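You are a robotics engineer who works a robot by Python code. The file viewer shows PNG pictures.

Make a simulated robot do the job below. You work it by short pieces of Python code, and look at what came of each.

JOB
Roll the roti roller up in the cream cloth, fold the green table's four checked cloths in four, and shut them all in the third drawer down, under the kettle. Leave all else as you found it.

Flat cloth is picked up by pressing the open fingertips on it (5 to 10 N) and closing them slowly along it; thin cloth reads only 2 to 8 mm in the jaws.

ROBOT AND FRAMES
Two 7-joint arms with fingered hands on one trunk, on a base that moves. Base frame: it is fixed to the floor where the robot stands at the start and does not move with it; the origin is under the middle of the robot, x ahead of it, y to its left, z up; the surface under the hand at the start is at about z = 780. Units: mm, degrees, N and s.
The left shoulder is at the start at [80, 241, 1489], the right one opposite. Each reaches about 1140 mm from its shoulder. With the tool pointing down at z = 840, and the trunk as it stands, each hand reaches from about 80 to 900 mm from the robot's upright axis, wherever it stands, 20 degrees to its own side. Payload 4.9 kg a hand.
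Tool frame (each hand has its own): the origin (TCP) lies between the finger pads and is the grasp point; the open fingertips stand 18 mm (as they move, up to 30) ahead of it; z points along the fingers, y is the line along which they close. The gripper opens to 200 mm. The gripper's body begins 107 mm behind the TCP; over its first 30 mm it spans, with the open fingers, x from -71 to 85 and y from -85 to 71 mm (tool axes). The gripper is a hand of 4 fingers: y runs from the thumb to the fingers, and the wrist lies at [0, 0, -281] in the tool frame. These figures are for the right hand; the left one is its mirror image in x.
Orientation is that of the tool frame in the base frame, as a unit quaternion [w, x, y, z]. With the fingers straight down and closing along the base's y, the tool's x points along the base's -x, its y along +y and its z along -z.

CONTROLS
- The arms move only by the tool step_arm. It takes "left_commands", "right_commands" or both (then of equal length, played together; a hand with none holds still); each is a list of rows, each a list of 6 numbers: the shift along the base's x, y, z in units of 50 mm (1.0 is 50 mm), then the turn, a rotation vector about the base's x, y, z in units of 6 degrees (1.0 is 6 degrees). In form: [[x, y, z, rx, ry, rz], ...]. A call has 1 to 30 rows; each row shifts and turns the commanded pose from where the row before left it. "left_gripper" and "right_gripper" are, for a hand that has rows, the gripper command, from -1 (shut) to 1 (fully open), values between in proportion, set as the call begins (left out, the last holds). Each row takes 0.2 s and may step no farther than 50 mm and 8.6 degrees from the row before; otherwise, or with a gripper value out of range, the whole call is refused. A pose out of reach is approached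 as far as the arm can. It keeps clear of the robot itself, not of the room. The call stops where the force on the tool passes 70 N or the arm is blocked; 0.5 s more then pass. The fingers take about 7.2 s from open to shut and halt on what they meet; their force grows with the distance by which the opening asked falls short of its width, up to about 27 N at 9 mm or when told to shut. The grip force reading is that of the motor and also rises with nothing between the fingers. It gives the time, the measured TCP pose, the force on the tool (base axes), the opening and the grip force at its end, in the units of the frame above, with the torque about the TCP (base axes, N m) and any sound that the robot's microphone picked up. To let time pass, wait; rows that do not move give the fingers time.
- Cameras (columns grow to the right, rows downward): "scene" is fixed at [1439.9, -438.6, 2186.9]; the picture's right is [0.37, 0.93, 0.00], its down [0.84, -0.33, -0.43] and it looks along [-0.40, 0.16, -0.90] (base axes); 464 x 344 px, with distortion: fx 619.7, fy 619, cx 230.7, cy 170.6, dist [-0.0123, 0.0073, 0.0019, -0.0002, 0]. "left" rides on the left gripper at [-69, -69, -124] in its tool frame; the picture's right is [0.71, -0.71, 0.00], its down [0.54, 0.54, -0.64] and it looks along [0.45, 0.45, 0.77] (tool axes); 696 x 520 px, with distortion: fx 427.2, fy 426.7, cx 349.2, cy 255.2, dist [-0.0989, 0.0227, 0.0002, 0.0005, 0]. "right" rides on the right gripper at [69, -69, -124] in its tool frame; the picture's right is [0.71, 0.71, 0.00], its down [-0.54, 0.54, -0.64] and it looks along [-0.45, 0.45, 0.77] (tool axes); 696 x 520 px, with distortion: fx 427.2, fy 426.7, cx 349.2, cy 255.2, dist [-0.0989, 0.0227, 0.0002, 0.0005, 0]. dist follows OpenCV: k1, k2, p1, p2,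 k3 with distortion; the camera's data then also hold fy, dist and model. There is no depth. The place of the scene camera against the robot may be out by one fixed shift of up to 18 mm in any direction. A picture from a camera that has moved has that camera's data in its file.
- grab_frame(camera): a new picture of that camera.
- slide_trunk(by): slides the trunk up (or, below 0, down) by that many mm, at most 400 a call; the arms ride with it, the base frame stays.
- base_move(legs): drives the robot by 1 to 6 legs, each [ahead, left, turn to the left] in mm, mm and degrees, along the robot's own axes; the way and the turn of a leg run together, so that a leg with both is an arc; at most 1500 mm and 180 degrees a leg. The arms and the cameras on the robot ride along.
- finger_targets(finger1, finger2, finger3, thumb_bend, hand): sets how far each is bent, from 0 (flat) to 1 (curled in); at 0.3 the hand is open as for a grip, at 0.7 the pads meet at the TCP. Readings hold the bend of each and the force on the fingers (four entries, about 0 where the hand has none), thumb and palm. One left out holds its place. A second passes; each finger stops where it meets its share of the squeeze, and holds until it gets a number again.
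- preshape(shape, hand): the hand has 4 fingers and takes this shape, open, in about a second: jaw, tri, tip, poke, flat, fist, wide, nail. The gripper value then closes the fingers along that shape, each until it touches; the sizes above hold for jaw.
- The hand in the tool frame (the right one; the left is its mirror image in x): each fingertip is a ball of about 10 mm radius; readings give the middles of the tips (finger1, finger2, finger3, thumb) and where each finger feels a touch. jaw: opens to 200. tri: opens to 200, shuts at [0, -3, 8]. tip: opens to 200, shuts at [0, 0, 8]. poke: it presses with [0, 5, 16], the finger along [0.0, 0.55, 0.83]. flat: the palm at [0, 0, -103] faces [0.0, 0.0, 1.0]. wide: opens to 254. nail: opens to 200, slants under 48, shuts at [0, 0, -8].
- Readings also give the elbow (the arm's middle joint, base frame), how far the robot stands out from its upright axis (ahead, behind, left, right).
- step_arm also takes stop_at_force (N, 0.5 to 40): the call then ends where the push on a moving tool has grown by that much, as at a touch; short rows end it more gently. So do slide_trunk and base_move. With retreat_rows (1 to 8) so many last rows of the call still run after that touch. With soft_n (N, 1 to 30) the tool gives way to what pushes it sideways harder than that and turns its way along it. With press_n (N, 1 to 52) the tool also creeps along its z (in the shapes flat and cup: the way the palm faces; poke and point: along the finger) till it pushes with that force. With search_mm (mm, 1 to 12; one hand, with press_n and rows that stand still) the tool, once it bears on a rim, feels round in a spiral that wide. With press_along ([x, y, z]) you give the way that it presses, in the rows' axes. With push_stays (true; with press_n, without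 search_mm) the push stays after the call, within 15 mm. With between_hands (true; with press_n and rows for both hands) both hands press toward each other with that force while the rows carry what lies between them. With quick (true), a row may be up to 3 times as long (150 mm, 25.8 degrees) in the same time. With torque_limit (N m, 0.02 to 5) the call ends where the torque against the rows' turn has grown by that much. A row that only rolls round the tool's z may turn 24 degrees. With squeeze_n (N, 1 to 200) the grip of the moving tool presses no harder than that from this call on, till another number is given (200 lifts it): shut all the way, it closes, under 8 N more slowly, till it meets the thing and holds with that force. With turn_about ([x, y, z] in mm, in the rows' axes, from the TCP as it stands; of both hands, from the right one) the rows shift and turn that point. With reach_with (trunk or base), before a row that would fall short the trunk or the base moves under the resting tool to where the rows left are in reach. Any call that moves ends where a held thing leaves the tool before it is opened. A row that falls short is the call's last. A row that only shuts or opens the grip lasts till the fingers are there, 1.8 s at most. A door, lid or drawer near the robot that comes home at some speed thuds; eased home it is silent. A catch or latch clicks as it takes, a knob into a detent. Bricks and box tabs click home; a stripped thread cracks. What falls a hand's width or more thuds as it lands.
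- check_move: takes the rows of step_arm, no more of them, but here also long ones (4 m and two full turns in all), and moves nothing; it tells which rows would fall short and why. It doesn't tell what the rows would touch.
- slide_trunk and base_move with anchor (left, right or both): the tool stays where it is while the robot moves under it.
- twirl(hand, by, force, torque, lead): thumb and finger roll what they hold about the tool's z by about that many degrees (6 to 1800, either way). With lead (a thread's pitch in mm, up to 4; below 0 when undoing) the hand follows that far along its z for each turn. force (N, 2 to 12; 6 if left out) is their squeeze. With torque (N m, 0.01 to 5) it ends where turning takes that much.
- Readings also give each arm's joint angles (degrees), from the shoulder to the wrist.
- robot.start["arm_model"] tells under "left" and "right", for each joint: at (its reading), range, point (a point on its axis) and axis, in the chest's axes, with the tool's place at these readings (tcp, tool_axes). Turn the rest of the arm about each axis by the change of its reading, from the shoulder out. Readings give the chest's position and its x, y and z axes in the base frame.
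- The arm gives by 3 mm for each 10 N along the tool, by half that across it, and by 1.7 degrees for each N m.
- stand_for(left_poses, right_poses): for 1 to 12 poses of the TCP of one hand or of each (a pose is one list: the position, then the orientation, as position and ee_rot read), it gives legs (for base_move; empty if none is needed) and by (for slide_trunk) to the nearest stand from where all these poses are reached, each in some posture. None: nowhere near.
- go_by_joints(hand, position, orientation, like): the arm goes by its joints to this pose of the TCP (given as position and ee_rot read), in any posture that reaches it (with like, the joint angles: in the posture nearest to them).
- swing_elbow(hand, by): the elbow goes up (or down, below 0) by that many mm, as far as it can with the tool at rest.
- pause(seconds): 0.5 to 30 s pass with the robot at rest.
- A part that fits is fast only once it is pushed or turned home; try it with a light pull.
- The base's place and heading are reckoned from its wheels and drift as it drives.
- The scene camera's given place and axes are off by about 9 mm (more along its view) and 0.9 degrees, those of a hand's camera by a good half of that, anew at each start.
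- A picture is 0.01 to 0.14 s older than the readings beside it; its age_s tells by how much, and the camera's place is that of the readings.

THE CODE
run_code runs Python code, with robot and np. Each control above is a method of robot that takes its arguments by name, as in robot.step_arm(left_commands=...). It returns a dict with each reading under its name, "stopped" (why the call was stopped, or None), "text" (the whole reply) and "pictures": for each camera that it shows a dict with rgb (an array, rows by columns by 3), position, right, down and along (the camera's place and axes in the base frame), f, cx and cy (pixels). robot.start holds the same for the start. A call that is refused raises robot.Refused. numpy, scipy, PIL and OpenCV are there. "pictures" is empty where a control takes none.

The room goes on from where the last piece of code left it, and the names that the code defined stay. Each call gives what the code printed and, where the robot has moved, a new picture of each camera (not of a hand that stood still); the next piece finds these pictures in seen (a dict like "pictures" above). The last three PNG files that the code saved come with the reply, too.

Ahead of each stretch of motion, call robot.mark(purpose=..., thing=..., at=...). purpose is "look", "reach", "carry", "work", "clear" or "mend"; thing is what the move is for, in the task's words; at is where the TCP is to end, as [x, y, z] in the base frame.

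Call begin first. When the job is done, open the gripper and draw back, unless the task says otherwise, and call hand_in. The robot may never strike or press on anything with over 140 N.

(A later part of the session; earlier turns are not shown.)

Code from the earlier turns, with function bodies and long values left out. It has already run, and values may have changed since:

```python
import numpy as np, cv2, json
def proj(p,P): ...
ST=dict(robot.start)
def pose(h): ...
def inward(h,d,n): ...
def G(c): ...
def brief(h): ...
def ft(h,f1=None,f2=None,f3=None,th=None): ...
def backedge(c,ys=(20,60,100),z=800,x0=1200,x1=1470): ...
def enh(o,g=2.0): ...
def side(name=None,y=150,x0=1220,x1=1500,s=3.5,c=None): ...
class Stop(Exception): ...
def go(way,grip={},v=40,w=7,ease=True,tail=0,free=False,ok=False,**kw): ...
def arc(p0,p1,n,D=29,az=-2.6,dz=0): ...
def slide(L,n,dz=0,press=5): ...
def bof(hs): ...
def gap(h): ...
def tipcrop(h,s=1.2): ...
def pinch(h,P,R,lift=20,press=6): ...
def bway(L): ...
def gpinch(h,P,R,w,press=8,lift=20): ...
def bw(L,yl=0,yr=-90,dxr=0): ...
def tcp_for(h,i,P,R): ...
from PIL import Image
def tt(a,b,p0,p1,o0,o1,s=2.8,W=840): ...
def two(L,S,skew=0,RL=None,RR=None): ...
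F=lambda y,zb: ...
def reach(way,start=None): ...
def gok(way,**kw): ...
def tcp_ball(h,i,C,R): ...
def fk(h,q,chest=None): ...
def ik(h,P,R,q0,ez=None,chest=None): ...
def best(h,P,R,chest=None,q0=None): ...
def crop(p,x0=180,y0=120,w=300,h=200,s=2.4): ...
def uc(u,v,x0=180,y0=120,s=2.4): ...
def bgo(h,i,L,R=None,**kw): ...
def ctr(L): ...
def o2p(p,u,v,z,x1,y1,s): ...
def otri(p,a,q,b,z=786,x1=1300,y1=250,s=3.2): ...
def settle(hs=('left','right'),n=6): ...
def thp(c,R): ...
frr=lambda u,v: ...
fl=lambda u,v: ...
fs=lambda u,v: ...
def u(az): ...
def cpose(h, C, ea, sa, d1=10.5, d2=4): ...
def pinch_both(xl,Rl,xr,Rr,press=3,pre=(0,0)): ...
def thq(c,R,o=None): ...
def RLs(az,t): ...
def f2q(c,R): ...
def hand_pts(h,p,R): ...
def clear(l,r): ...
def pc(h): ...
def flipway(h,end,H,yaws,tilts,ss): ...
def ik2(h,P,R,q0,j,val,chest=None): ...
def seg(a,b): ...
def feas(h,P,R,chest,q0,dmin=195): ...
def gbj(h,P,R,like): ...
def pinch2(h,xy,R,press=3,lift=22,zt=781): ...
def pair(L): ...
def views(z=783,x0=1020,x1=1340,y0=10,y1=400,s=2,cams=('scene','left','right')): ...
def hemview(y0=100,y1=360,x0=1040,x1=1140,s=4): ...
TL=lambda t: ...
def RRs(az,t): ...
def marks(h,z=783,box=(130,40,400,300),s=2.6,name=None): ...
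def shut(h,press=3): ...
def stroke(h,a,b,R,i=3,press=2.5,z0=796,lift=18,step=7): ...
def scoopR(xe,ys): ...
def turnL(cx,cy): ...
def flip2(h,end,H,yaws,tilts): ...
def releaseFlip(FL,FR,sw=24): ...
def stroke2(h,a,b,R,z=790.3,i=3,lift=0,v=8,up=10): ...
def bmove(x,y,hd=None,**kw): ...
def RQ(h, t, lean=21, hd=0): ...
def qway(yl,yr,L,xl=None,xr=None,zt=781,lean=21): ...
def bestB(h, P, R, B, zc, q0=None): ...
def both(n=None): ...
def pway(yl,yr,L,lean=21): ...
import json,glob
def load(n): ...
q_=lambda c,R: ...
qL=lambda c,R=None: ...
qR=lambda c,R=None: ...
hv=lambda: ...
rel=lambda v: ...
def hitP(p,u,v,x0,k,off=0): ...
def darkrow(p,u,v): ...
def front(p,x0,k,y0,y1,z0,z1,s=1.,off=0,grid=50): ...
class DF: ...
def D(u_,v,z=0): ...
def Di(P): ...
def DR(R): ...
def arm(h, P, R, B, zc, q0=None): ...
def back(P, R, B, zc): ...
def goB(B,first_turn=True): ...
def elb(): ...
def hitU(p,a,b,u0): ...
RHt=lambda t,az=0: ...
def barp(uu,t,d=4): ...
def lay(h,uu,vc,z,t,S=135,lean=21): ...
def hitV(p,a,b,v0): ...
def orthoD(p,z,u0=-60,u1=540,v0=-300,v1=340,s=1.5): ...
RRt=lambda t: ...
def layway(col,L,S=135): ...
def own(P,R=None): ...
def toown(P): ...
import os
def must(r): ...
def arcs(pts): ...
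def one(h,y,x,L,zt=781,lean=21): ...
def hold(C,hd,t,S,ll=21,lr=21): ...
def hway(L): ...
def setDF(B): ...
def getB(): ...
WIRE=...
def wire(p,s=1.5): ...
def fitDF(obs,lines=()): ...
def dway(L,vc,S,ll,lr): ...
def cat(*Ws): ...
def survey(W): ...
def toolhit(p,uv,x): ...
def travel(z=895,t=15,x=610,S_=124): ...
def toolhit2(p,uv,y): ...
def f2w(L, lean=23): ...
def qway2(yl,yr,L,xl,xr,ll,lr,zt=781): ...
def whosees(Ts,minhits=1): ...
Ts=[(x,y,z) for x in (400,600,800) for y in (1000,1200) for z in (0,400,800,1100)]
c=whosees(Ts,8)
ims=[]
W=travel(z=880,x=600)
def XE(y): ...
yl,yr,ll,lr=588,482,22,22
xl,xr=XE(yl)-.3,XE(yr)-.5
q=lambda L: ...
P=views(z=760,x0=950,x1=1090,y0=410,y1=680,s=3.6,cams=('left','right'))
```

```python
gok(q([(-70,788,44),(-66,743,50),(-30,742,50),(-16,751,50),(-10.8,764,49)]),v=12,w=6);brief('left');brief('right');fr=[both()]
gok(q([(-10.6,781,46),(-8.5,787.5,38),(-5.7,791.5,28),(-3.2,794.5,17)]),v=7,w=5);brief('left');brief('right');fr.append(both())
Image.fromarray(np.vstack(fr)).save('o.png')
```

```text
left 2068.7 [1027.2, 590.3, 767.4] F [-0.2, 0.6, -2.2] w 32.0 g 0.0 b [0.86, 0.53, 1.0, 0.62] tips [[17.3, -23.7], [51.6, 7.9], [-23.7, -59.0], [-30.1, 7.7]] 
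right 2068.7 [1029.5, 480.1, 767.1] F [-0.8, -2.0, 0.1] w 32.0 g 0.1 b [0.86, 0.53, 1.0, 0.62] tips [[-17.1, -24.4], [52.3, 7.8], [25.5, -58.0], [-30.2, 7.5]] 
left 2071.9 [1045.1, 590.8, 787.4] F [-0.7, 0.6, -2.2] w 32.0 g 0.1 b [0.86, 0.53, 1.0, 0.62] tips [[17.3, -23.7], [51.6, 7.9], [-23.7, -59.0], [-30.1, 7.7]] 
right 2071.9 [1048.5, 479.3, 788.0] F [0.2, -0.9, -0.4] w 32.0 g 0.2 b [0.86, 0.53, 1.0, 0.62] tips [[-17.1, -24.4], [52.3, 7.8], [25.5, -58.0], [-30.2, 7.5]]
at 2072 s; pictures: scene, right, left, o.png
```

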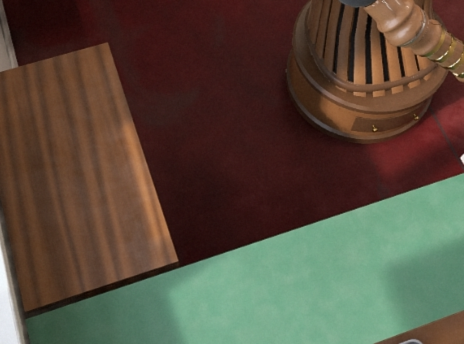

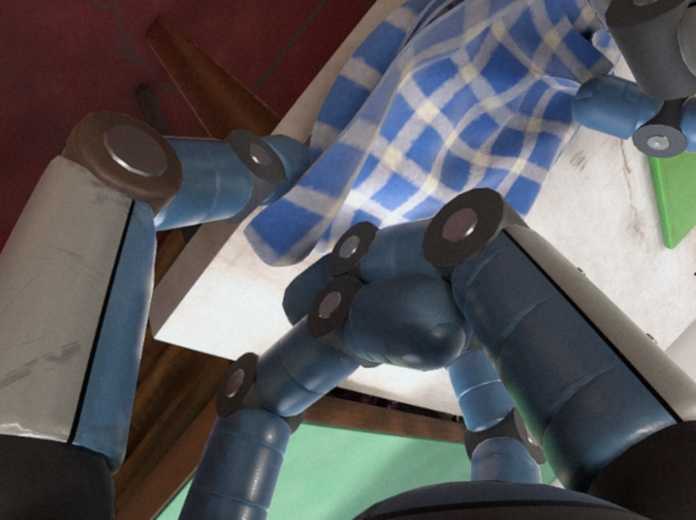

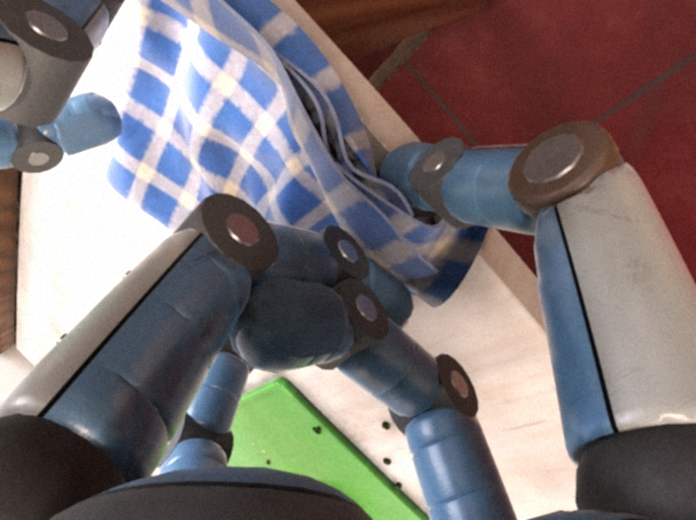

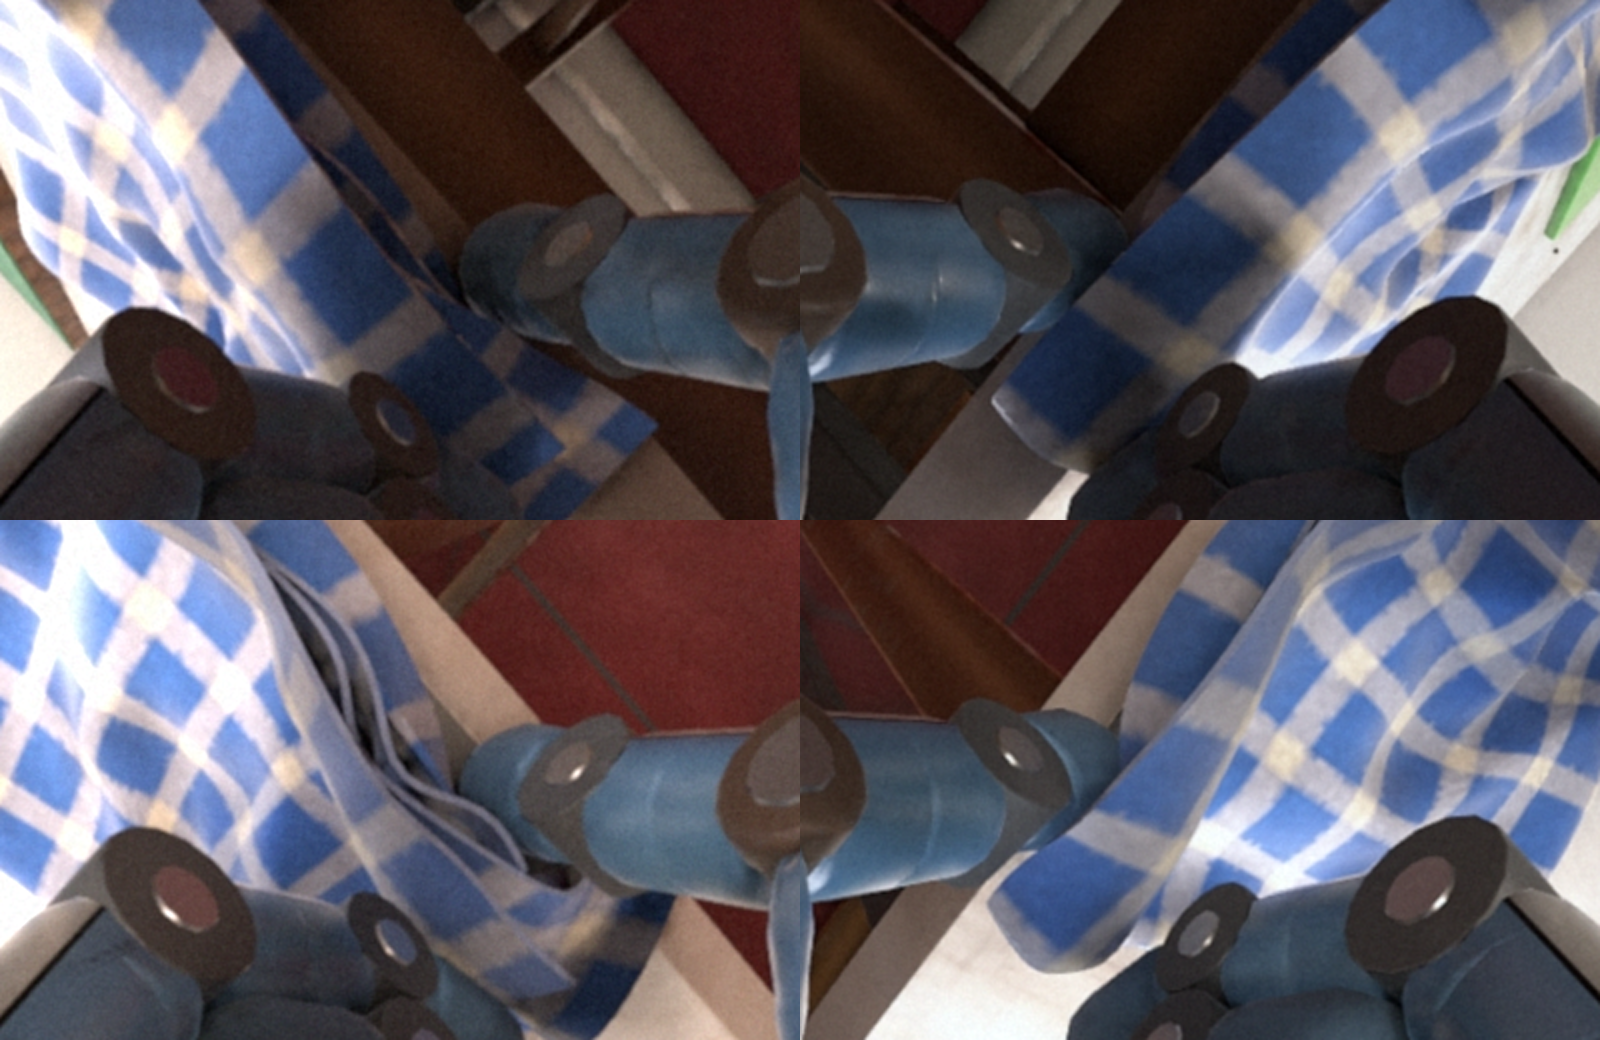

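```python
ft('right',None,.60,None,None);ft('left',None,.60,None,None)
yl=581
gok(q([(-4,794,6)]),v=6,w=5);brief('left');brief('right')
ft('right',None,.68,None,.64);ft('left',None,.68,None,.64);f0=both()
ft('right',None,.70,None,.70);ft('left',None,.70,None,.70)
ft('right',None,.77,None,.75);ft('left',None,.77,None,.75);print(gap('left'),gap('right'),pc('left').round(),pc('right').round())
Image.fromarray(np.vstack([f0,both()])).save('o.png')
```

```text
right 2073.1 [1048.8, 479.6, 787.2] F [-0.7, -1.8, 0.2] w 27.4 g 0.1 b [0.86, 0.6, 1.0, 0.63] tips [[-17.1, -24.4], [35.4, 7.8], [25.5, -58.0], [-26.3, 5.3]] 
left 2074.4 [1045.3, 590.8, 787.3] F [-0.8, 0.6, -2.3] w 27.4 g 0.0 b [0.86, 0.6, 1.0, 0.62] tips [[17.3, -23.7], [35.7, 8.9], [-23.7, -59.0], [-26.5, 5.4]] 
left 2075.6 [1047.1, 583.5, 781.7] F [-2.0, 0.3, -2.0] w 26.6 g 0.2 b [0.86, 0.6, 1.0, 0.63] tips [[17.3, -23.7], [35.7, 8.9], [-23.7, -59.0], [-25.6, 4.6]] 
right 2075.6 [1048.3, 479.5, 781.5] F [0.3, -2.3, 1.2] w 26.6 g 0.0 b [0.86, 0.6, 1.0, 0.63] tips [[-17.1, -24.4], [35.4, 7.8], [25.5, -58.0], [-25.4, 5.1]] 
right 2076.7 [1048.6, 479.7, 781.7] F [0.1, -2.3, 1.3] w 24.1 g 0.0 b [0.86, 0.67, 1.0, 0.65] tips [[-17.1, -24.4], [18.5, 9.7], [25.5, -58.0], [-19.8, 5.0]] 
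left 2078.1 [1047.3, 583.6, 781.9] F [-1.4, 0.3, -1.4] w 24.1 g 0.0 b [0.86, 0.67, 1.0, 0.65] tips [[17.3, -23.7], [15.8, 9.4], [-23.7, -59.0], [-20.7, 5.2]] 
right 2079.1 [1048.6, 479.7, 782.2] F [0.0, -2.3, 2.4] w 22.3 g 0.0 b [0.86, 0.69, 1.0, 0.7] tips [[-17.1, -24.4], [11.2, 9.0], [25.5, -58.0], [-9.7, 8.8]] 
left 2080.0 [1046.9, 583.8, 782.8] F [-2.1, 0.9, 1.4] w 21.6 g 0.1 b [0.86, 0.68, 1.0, 0.7] tips [[17.3, -23.7], [12.8, 8.9], [-23.7, -59.0], [-9.1, 6.5]] 
right 2081.0 [1048.6, 479.9, 781.8] F [0.1, -2.1, 1.5] w 20.5 g 0.1 b [0.86, 0.69, 1.0, 0.7] tips [[-16.8, -24.0], [12.0, 8.2], [25.5, -58.0], [-7.7, 6.7]] 
left 2081.9 [1046.9, 583.2, 782.8] F [-1.4, 0.8, 0.4] w 20.2 g 0.0 b [0.86, 0.68, 1.0, 0.7] tips [[17.3, -23.7], [12.8, 8.9], [-23.7, -59.0], [-7.0, 6.1]] 
19.996999774966245 19.759301607091277 [1051.  580.  776.] [1051.  482.  775.]
at 2082 s; pictures: scene, right, left, o.png
```

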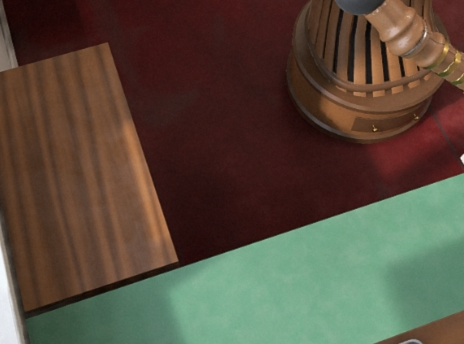

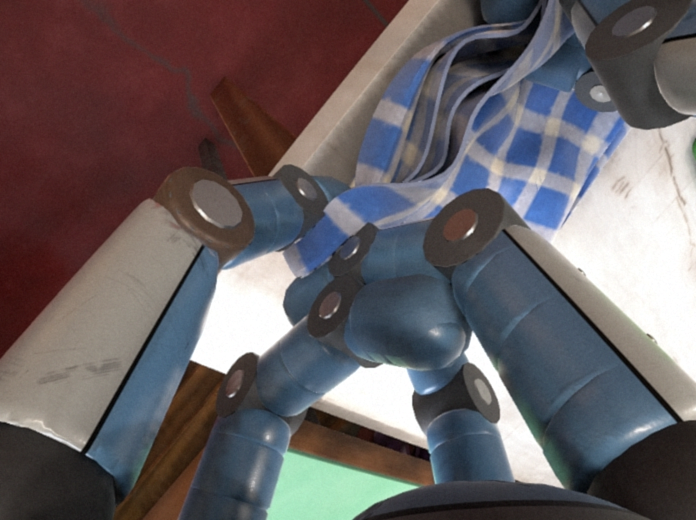

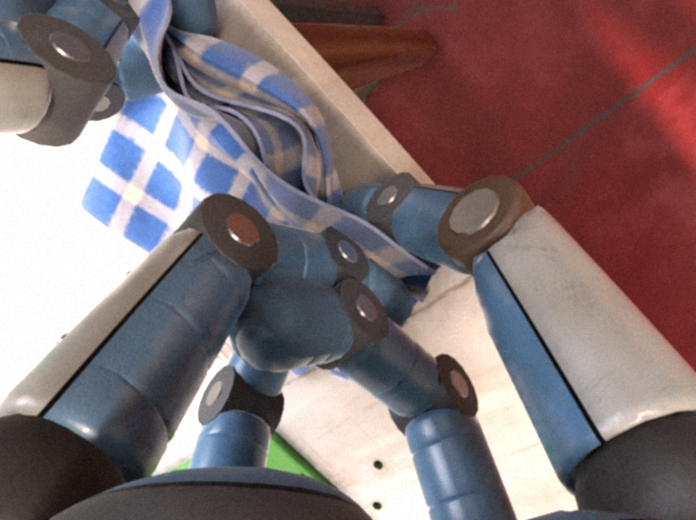

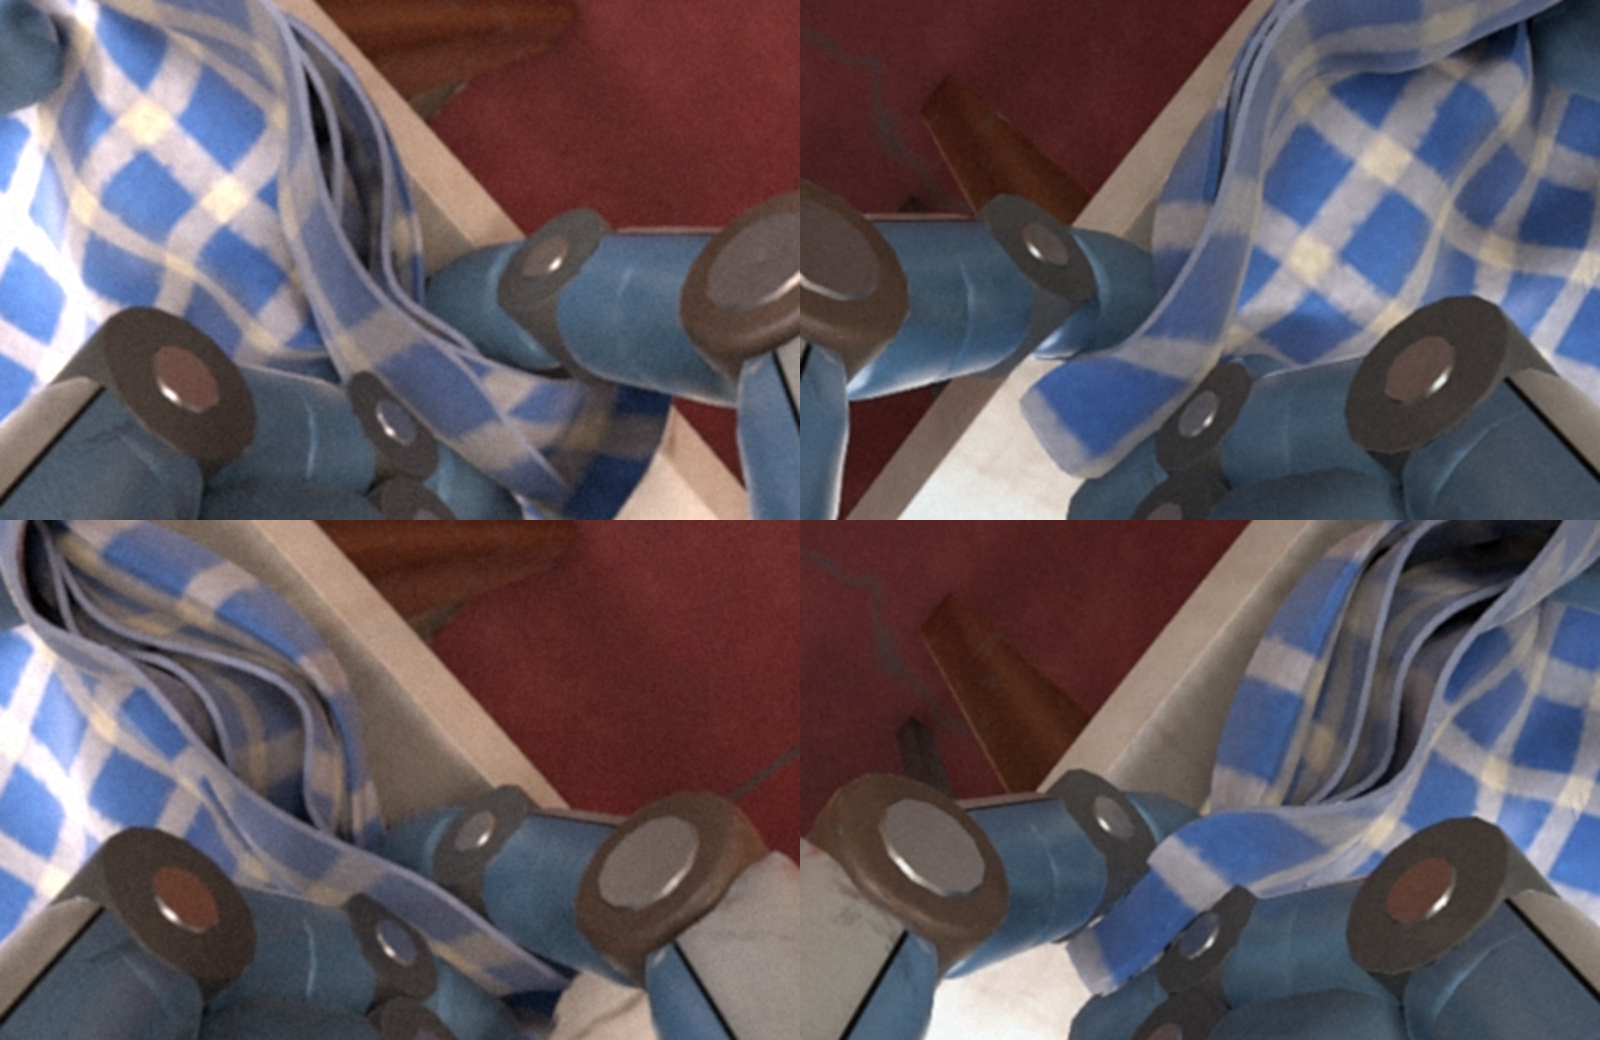

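```python
robot.mark(purpose='carry',thing='blue checked cloth',at=[float(v) for v in D(338,110,540)])
c=(pc('left')+pc('right'))/2;S=107
gok(hway([(c+[1,0,14],0,10,102,ll,lr),(c+[6,0,34],0,14,106,ll,lr),(c+[14,0,62],0,14,S,ll,lr)]),v=11,w=5)
brief('left');brief('right');print(gap('left'),gap('right'),np.linalg.norm(pc('left')-pc('right')))
Image.fromarray(both()).save('o.png')
```

```text
left 2084.0 [1060.5, 587.2, 842.6] F [-2.2, 0.1, -2.3] w 19.8 g 0.0 b [0.86, 0.68, 1.0, 0.7] tips [[17.3, -23.7], [13.1, 9.3], [-23.7, -59.0], [-7.0, 6.1]] 
right 2084.0 [1061.2, 474.9, 844.1] F [0.3, 0.1, -2.3] w 20.5 g 0.0 b [0.86, 0.69, 1.0, 0.7] tips [[-16.8, -24.0], [12.0, 8.2], [25.5, -58.0], [-7.7, 6.7]] 
20.354115063052976 19.759301607091277 106.58575269033692
at 2084 s; pictures: scene, right, left, o.png
```

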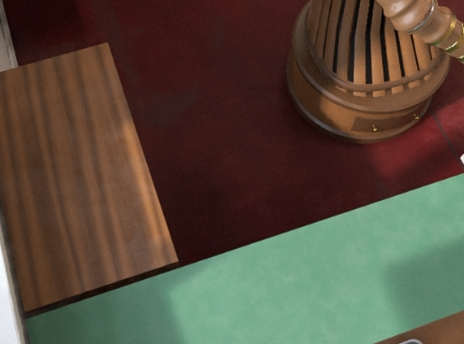

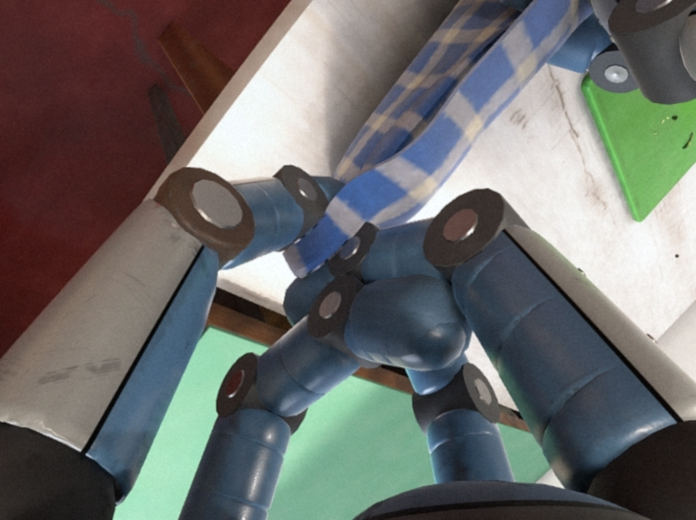

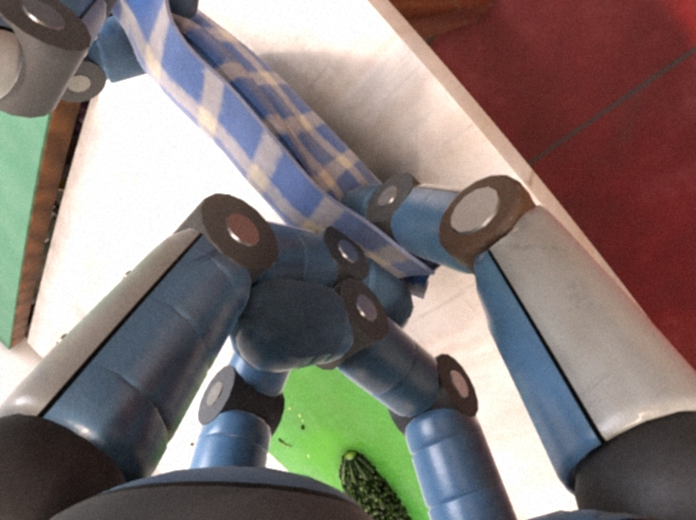

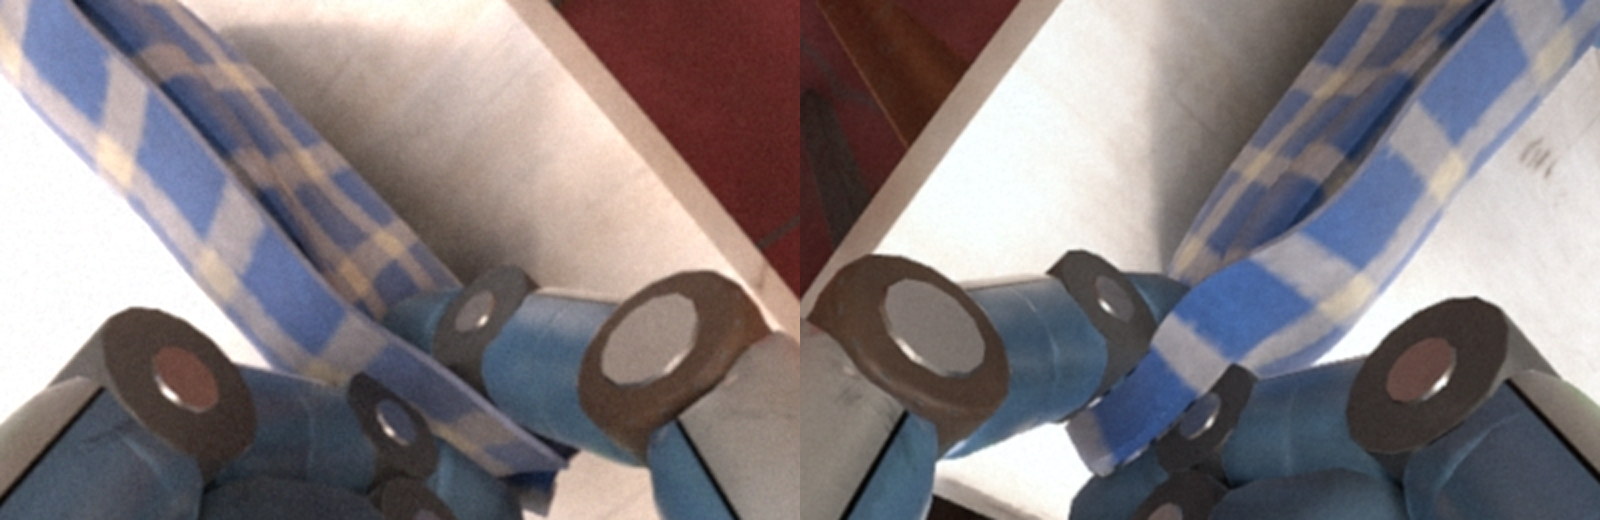

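```python
S=110;H=ST['robot x, y, heading'][2]
gok(hway([((1082,531,885),0,14,S,ll,lr),((1070,535,930),0,16,S,ll,lr),(own((630,0,955)),H,20,S,22,21)]),v=20,w=5)
brief('left');brief('right');print(gap('left'),gap('right'),np.linalg.norm(pc('left')-pc('right')))
print(toown(ST['left_elbow']).round(),toown(ST['right_elbow']).round(),ST['right_joint angles'])
```

```text
left 2086.9 [967.1, 605.0, 960.5] F [0.3, -1.9, -2.4] w 19.8 g 0.0 b [0.86, 0.68, 1.0, 0.7] tips [[17.3, -23.7], [13.1, 9.3], [-23.7, -59.0], [-7.0, 6.1]] 
right 2086.9 [966.2, 490.3, 960.7] F [1.0, 1.4, -1.2] w 20.5 g 0.1 b [0.86, 0.69, 1.0, 0.7] tips [[-16.8, -24.0], [12.0, 8.2], [25.5, -58.0], [-7.7, 6.7]] 
20.354115063052976 19.759301607091277 109.11824405197936
[ 377.  540. 1134.] [ 423. -505. 1410.] [42.4, 108.7, -113.1, 126.3, 68.5, -37.9, 91.8]
at 2087 s; pictures: scene, right, left
```

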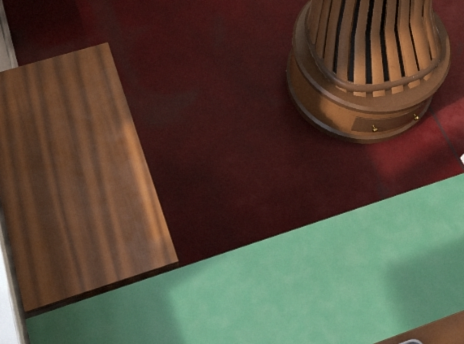

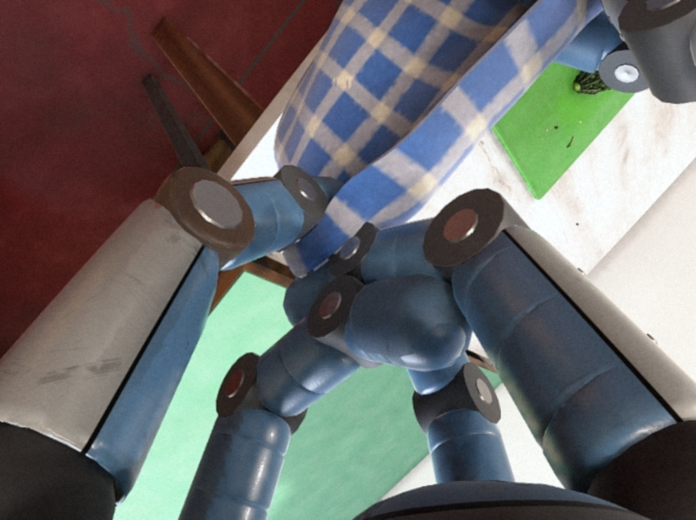

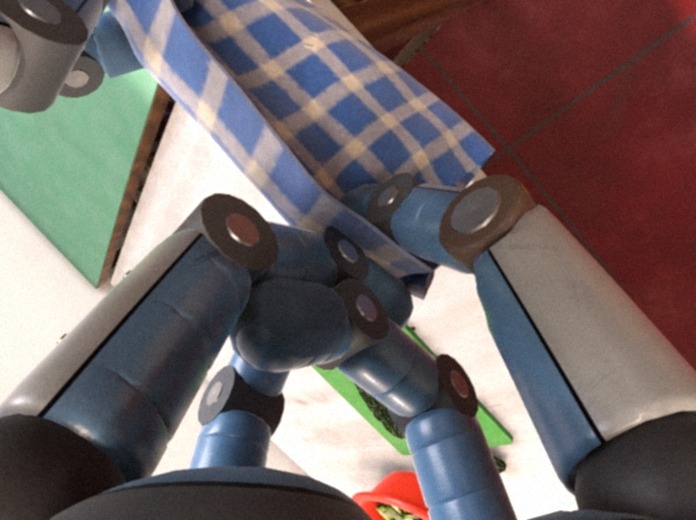

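```python
must(robot.base_move(legs=arcs([(260,330,111),(98,98,110)])));print(ST['robot x, y, heading'],ST['clock'],gap('left'),gap('right'))
X,Y,H=ST['robot x, y, heading'];setDF((X-4+694,Y-9+485,H%360-180+1.0));pl=G('left');pr=G('right')
Image.fromarray(wire(pl)).save('a.png');Image.fromarray(wire(pr)).save('b.png')
```

```text
[67.5, 105.4, -146.6] 2096.9 20.220781389451794 19.518965136502498
at 2097 s; pictures: scene, right, left, a.png, b.png
```

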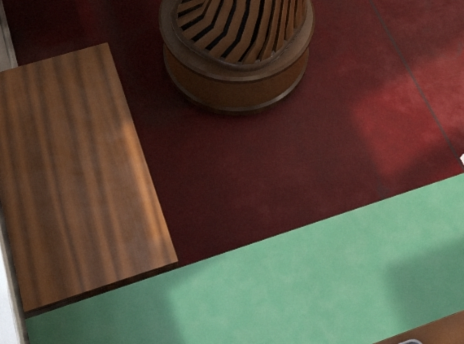

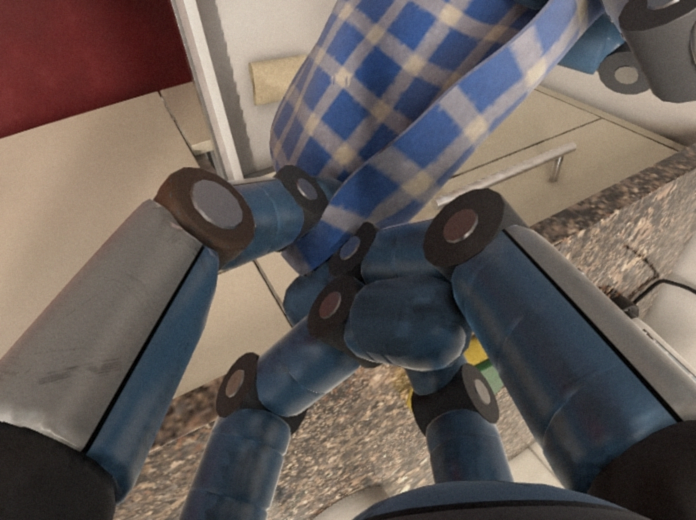

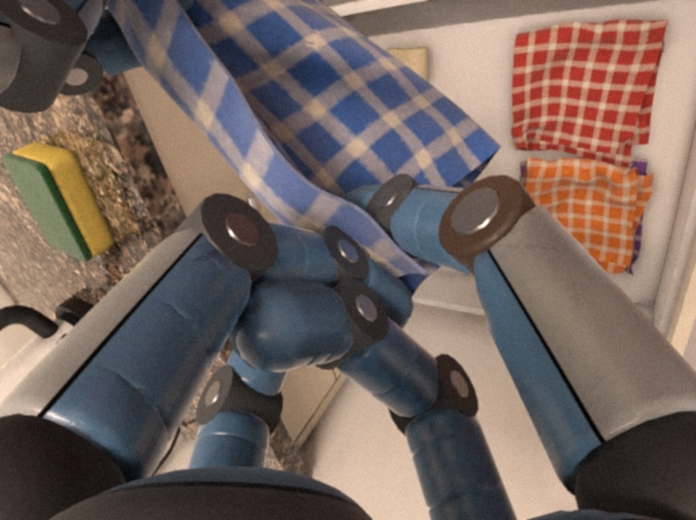

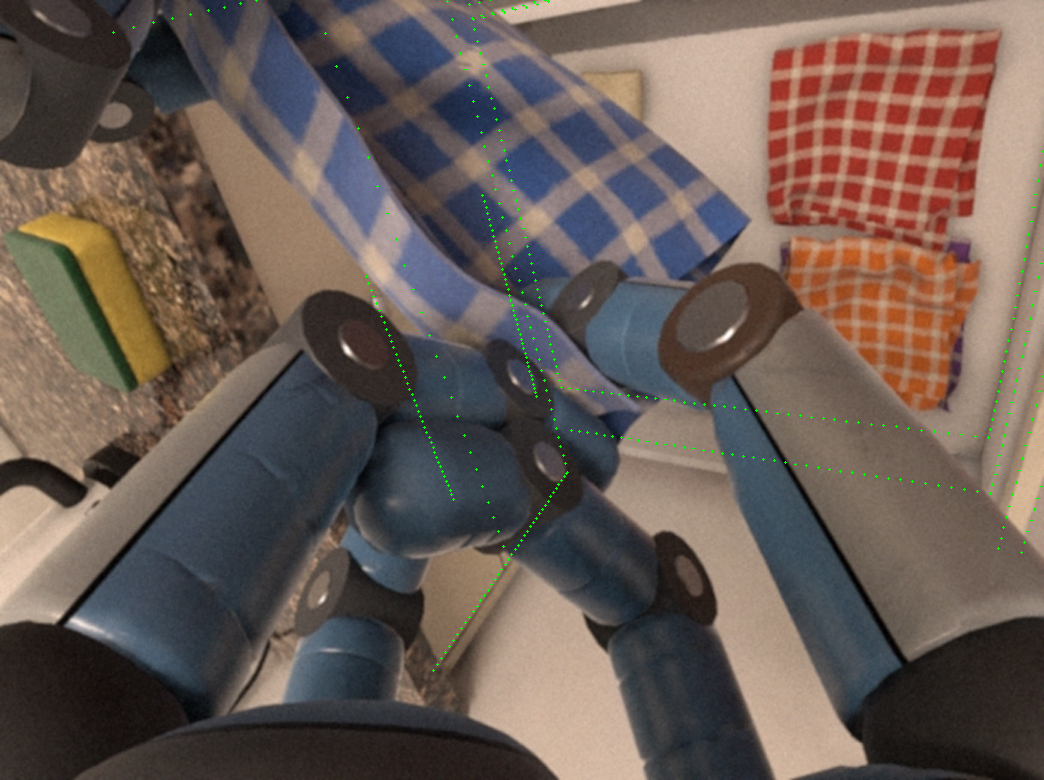

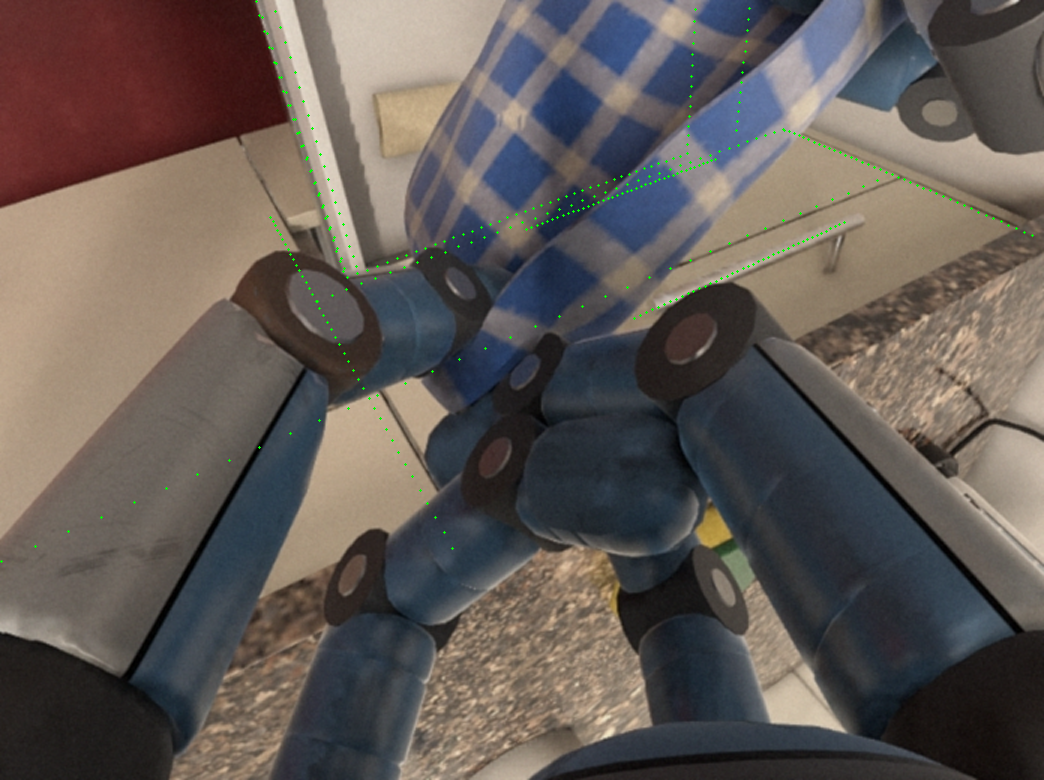

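```python
import time, inspect
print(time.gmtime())
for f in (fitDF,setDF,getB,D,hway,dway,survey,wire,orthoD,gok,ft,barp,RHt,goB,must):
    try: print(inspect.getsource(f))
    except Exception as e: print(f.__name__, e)
print(DF.__dict__ if hasattr(DF,'__dict__') else DF)
print(WIRE)
brief()
```

```text
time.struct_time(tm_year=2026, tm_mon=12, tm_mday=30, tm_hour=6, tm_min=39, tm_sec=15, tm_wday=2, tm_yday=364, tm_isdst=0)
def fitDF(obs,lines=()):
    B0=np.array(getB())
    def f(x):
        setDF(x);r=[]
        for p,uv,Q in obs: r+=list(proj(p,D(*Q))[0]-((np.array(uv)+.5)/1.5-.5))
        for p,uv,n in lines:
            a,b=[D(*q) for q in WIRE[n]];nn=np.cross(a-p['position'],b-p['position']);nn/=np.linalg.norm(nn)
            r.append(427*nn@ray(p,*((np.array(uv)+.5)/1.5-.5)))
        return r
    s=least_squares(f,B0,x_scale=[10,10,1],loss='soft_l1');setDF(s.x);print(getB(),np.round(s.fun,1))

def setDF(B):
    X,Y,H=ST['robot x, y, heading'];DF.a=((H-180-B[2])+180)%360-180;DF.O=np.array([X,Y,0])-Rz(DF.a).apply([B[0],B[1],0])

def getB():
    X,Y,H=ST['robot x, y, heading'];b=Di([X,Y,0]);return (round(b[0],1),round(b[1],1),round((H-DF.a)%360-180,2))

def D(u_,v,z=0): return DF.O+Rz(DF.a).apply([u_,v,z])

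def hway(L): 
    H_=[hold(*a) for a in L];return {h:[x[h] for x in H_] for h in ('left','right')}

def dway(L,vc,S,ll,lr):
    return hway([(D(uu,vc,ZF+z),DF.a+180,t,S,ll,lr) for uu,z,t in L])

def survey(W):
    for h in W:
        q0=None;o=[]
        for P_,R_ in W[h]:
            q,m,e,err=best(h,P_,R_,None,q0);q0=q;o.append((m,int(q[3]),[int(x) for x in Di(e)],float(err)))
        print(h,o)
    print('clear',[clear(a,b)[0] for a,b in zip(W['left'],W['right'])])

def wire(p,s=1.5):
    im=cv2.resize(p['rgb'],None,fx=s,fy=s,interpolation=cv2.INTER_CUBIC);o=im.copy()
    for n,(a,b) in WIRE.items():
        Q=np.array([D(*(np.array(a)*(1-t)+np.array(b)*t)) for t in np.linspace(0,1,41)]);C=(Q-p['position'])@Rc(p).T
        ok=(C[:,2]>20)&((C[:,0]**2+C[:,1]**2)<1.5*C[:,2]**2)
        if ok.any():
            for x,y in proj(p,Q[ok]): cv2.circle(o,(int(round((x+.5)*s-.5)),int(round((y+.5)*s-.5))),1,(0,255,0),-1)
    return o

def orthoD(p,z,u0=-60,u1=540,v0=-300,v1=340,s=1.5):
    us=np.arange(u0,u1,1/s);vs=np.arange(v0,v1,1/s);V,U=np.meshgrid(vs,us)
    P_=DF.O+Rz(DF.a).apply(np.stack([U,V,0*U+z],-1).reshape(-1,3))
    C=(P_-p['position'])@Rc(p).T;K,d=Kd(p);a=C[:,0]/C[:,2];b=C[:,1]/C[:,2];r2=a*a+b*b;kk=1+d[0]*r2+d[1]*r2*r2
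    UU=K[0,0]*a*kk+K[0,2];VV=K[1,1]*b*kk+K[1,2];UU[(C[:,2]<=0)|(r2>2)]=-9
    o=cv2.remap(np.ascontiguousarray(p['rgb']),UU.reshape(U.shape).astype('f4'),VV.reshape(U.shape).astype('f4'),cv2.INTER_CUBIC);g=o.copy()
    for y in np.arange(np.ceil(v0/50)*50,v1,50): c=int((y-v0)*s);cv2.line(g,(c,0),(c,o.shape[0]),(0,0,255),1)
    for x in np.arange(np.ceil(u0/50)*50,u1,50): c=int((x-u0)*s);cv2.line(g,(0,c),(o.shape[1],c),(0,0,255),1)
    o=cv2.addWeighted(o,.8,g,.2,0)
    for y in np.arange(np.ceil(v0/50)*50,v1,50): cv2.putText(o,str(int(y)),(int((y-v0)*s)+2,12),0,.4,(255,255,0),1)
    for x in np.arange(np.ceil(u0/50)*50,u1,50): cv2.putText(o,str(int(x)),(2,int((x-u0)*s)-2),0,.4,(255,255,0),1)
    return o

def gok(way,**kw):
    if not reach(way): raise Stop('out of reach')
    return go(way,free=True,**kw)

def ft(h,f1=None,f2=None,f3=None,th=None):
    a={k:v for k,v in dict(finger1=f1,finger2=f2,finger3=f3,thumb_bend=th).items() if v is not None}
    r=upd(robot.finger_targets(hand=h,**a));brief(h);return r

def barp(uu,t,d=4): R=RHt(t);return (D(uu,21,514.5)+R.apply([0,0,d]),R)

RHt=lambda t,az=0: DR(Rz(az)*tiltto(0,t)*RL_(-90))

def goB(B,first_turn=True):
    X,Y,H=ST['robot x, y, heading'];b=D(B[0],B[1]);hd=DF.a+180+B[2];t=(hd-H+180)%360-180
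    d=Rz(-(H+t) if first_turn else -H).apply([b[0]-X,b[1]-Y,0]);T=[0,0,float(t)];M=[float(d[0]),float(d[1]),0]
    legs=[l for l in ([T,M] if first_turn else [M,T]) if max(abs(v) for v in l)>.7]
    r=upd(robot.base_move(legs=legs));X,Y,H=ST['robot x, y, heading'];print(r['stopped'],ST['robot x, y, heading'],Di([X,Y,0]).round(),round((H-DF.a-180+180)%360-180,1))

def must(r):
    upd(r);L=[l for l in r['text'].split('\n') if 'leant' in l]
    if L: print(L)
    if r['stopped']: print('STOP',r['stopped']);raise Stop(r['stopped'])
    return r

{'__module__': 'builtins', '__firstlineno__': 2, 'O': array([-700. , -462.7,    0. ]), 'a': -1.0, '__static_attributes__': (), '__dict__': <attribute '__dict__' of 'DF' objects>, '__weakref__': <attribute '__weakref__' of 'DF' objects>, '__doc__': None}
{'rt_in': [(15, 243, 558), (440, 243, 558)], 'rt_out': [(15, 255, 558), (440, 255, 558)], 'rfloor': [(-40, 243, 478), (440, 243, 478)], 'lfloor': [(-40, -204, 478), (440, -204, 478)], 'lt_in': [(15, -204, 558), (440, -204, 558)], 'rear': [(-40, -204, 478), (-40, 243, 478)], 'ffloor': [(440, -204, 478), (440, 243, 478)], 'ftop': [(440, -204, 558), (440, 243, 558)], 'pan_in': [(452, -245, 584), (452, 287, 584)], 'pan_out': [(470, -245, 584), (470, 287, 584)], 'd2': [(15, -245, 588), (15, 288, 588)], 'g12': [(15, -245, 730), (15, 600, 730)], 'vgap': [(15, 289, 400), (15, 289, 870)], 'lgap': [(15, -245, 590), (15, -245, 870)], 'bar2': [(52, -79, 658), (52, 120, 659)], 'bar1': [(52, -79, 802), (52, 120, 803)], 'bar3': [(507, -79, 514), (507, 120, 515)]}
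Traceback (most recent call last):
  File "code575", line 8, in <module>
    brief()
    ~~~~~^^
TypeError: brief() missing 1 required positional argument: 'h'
at 2097 s; pictures: none, as the robot has not moved
```

```python
brief('left');brief('right');print(getB(),ST['robot x, y, heading'])
pl=G('left') if False else robot.grab_frame(camera='left')['pictures']['left'];pr=robot.grab_frame(camera='right')['pictures']['right']
fitDF([(pr,(862,219),(52,-79,802)),(pr,(898,180),(15,-245,730)),(pl,(999,32),(397,187,486))],[(pr,(240,138),'vgap'),(pr,(384,393),'vgap'),(pr,(436,487),'vgap'),(pr,(291,0),'rt_in'),(pr,(366,265),'rt_in'),(pr,(690,262),'g12')])
from PIL import Image
Image.fromarray(wire(pl)).save('a.png');Image.fromarray(wire(pr)).save('b.png')
```

```text
left 2096.9 [-419.8, -289.2, 960.7] F [-0.7, 1.9, -2.8] w 19.4 g 0.1 b [0.86, 0.68, 1.0, 0.7] tips [[17.3, -23.7], [13.6, 8.5], [-23.7, -59.0], [-6.2, 5.5]] 
right 2096.9 [-482.9, -193.2, 960.8] F [0.8, -1.4, 0.2] w 20.5 g 0.2 b [0.86, 0.69, 1.0, 0.7] tips [[-16.8, -24.0], [11.8, 7.4], [25.5, -58.0], [-7.7, 6.7]] 
(np.float64(757.5), np.float64(581.4), 34.4) [67.5, 105.4, -146.6]
(np.float64(739.3), np.float64(606.7), np.float64(35.75)) [-5.   3.2  0.8  0.2  8.4 -5.  -0.1 -0.3  1.  -2.8 -1.2  0.6]
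at 2097 s; pictures: a.png, b.png
```

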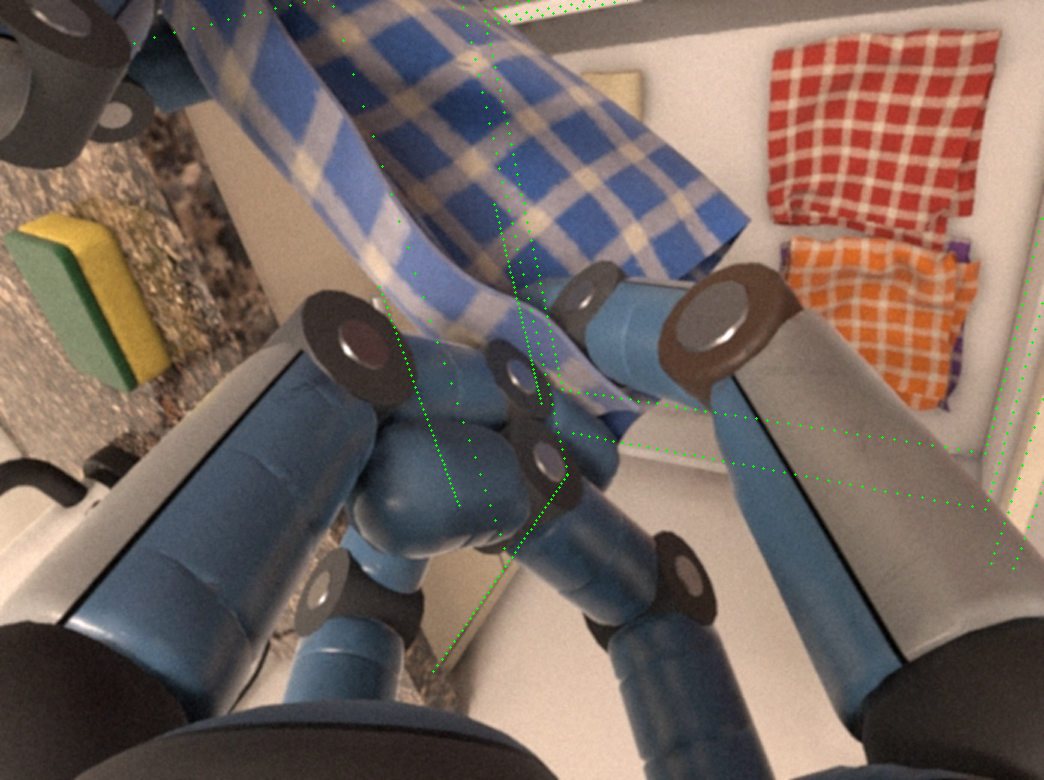

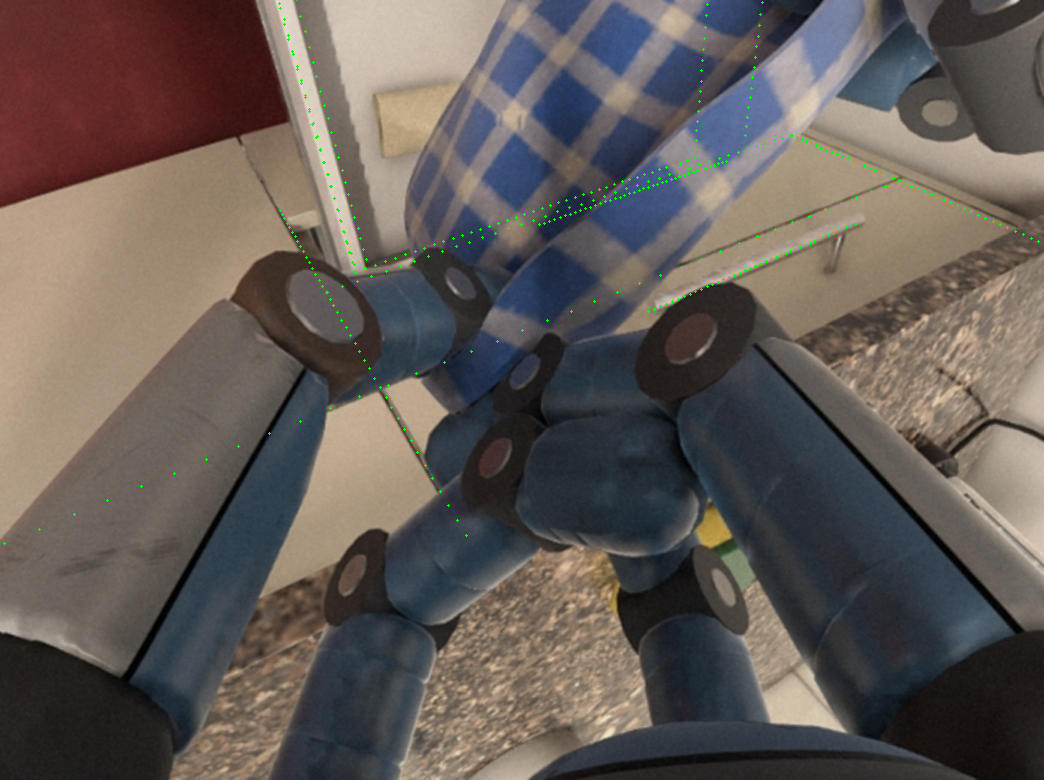

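```python
B=getB();VC=104;S=110;ll,lr=27,17
print([Di(pose(h)[0]).round() for h in ('left','right')],[Di(pc(h)).round() for h in ('left','right')])
mid=hway([(D(250,190,840),DF.a+180+B[2]/2,22,S,26,21)])
WA=cat(mid,dway([(212,232,28),(172,150,34)],VC,S,ll,lr))
WB=dway([(170,118,36),(235,104,32),(262,98,30),(300,90,26),(326,72,22),(334,56,20)],VC,S,ll,lr)
survey(cat(WA,WB));print(reach(cat(WA,WB)))
print({k:v for k,v in ST.items() if 'chest' in k})
```

```text
[array([269., 192., 961.]), array([202., 286., 961.])] [array([262., 192., 956.]), array([199., 282., 955.])]
left [(37, 110, [807, -33, 1071], 0.0), (52, 73, [731, 9, 1019], 0.0), (53, 55, [681, 51, 989], 0.0), (46, 48, [667, 68, 978], 0.0), (56, 58, [727, 59, 964], 0.0), (57, 61, [748, 57, 961], 0.0), (54, 65, [772, 54, 959], 0.0), (53, 64, [777, 53, 959], 0.0), (53, 62, [770, 55, 958], 0.0)]
right [(25, 122, [91, 691, 1251], 0.0), (30, 96, [155, 566, 1132], 0.0), (30, 83, [188, 575, 1060], 0.0), (30, 78, [206, 571, 1036], 0.0), (31, 81, [223, 565, 1020], 0.0), (32, 81, [230, 564, 1012], 0.0), (33, 83, [239, 563, 1003], 0.0), (34, 81, [248, 563, 994], 0.0), (34, 79, [255, 564, 987], 0.0)]
clear [62, 57, 57, 57, 57, 57, 57, 57, 57]
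True
{'chest position': [62.4, 103.6, 1281.9], 'chest axes': [[-0.8332, -0.5529, -0.0045], [0.5529, -0.8332, 0.0001], [-0.0039, -0.0024, 1.0]]}
at 2097 s; pictures: scene
```

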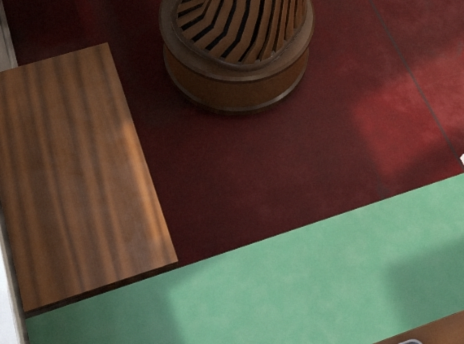

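```python
robot.mark(purpose='carry',thing='blue checked cloth',at=[float(x) for x in WA['right'][-1][0]])
gok(WA,v=22,w=4);brief('left');brief('right')
pl=robot.grab_frame(camera='left')['pictures']['left'];pr=robot.grab_frame(camera='right')['pictures']['right']
Image.fromarray(wire(pl)).save('a.png');Image.fromarray(wire(pr)).save('b.png')
```

```text
left 2101.3 [-515.2, -432.1, 631.4] F [3.1, 3.8, -3.7] w 19.4 g 0.1 b [0.86, 0.68, 1.0, 0.7] tips [[17.3, -23.7], [12.4, 8.9], [-23.7, -59.0], [-6.2, 5.5]] 
right 2101.3 [-510.2, -317.6, 632.2] F [0.5, -1.9, 0.7] w 20.2 g 0.0 b [0.86, 0.69, 1.0, 0.7] tips [[-16.8, -24.0], [13.3, 8.2], [25.5, -58.0], [-7.7, 6.7]]
at 2102 s; pictures: scene, right, left, a.png, b.png
```

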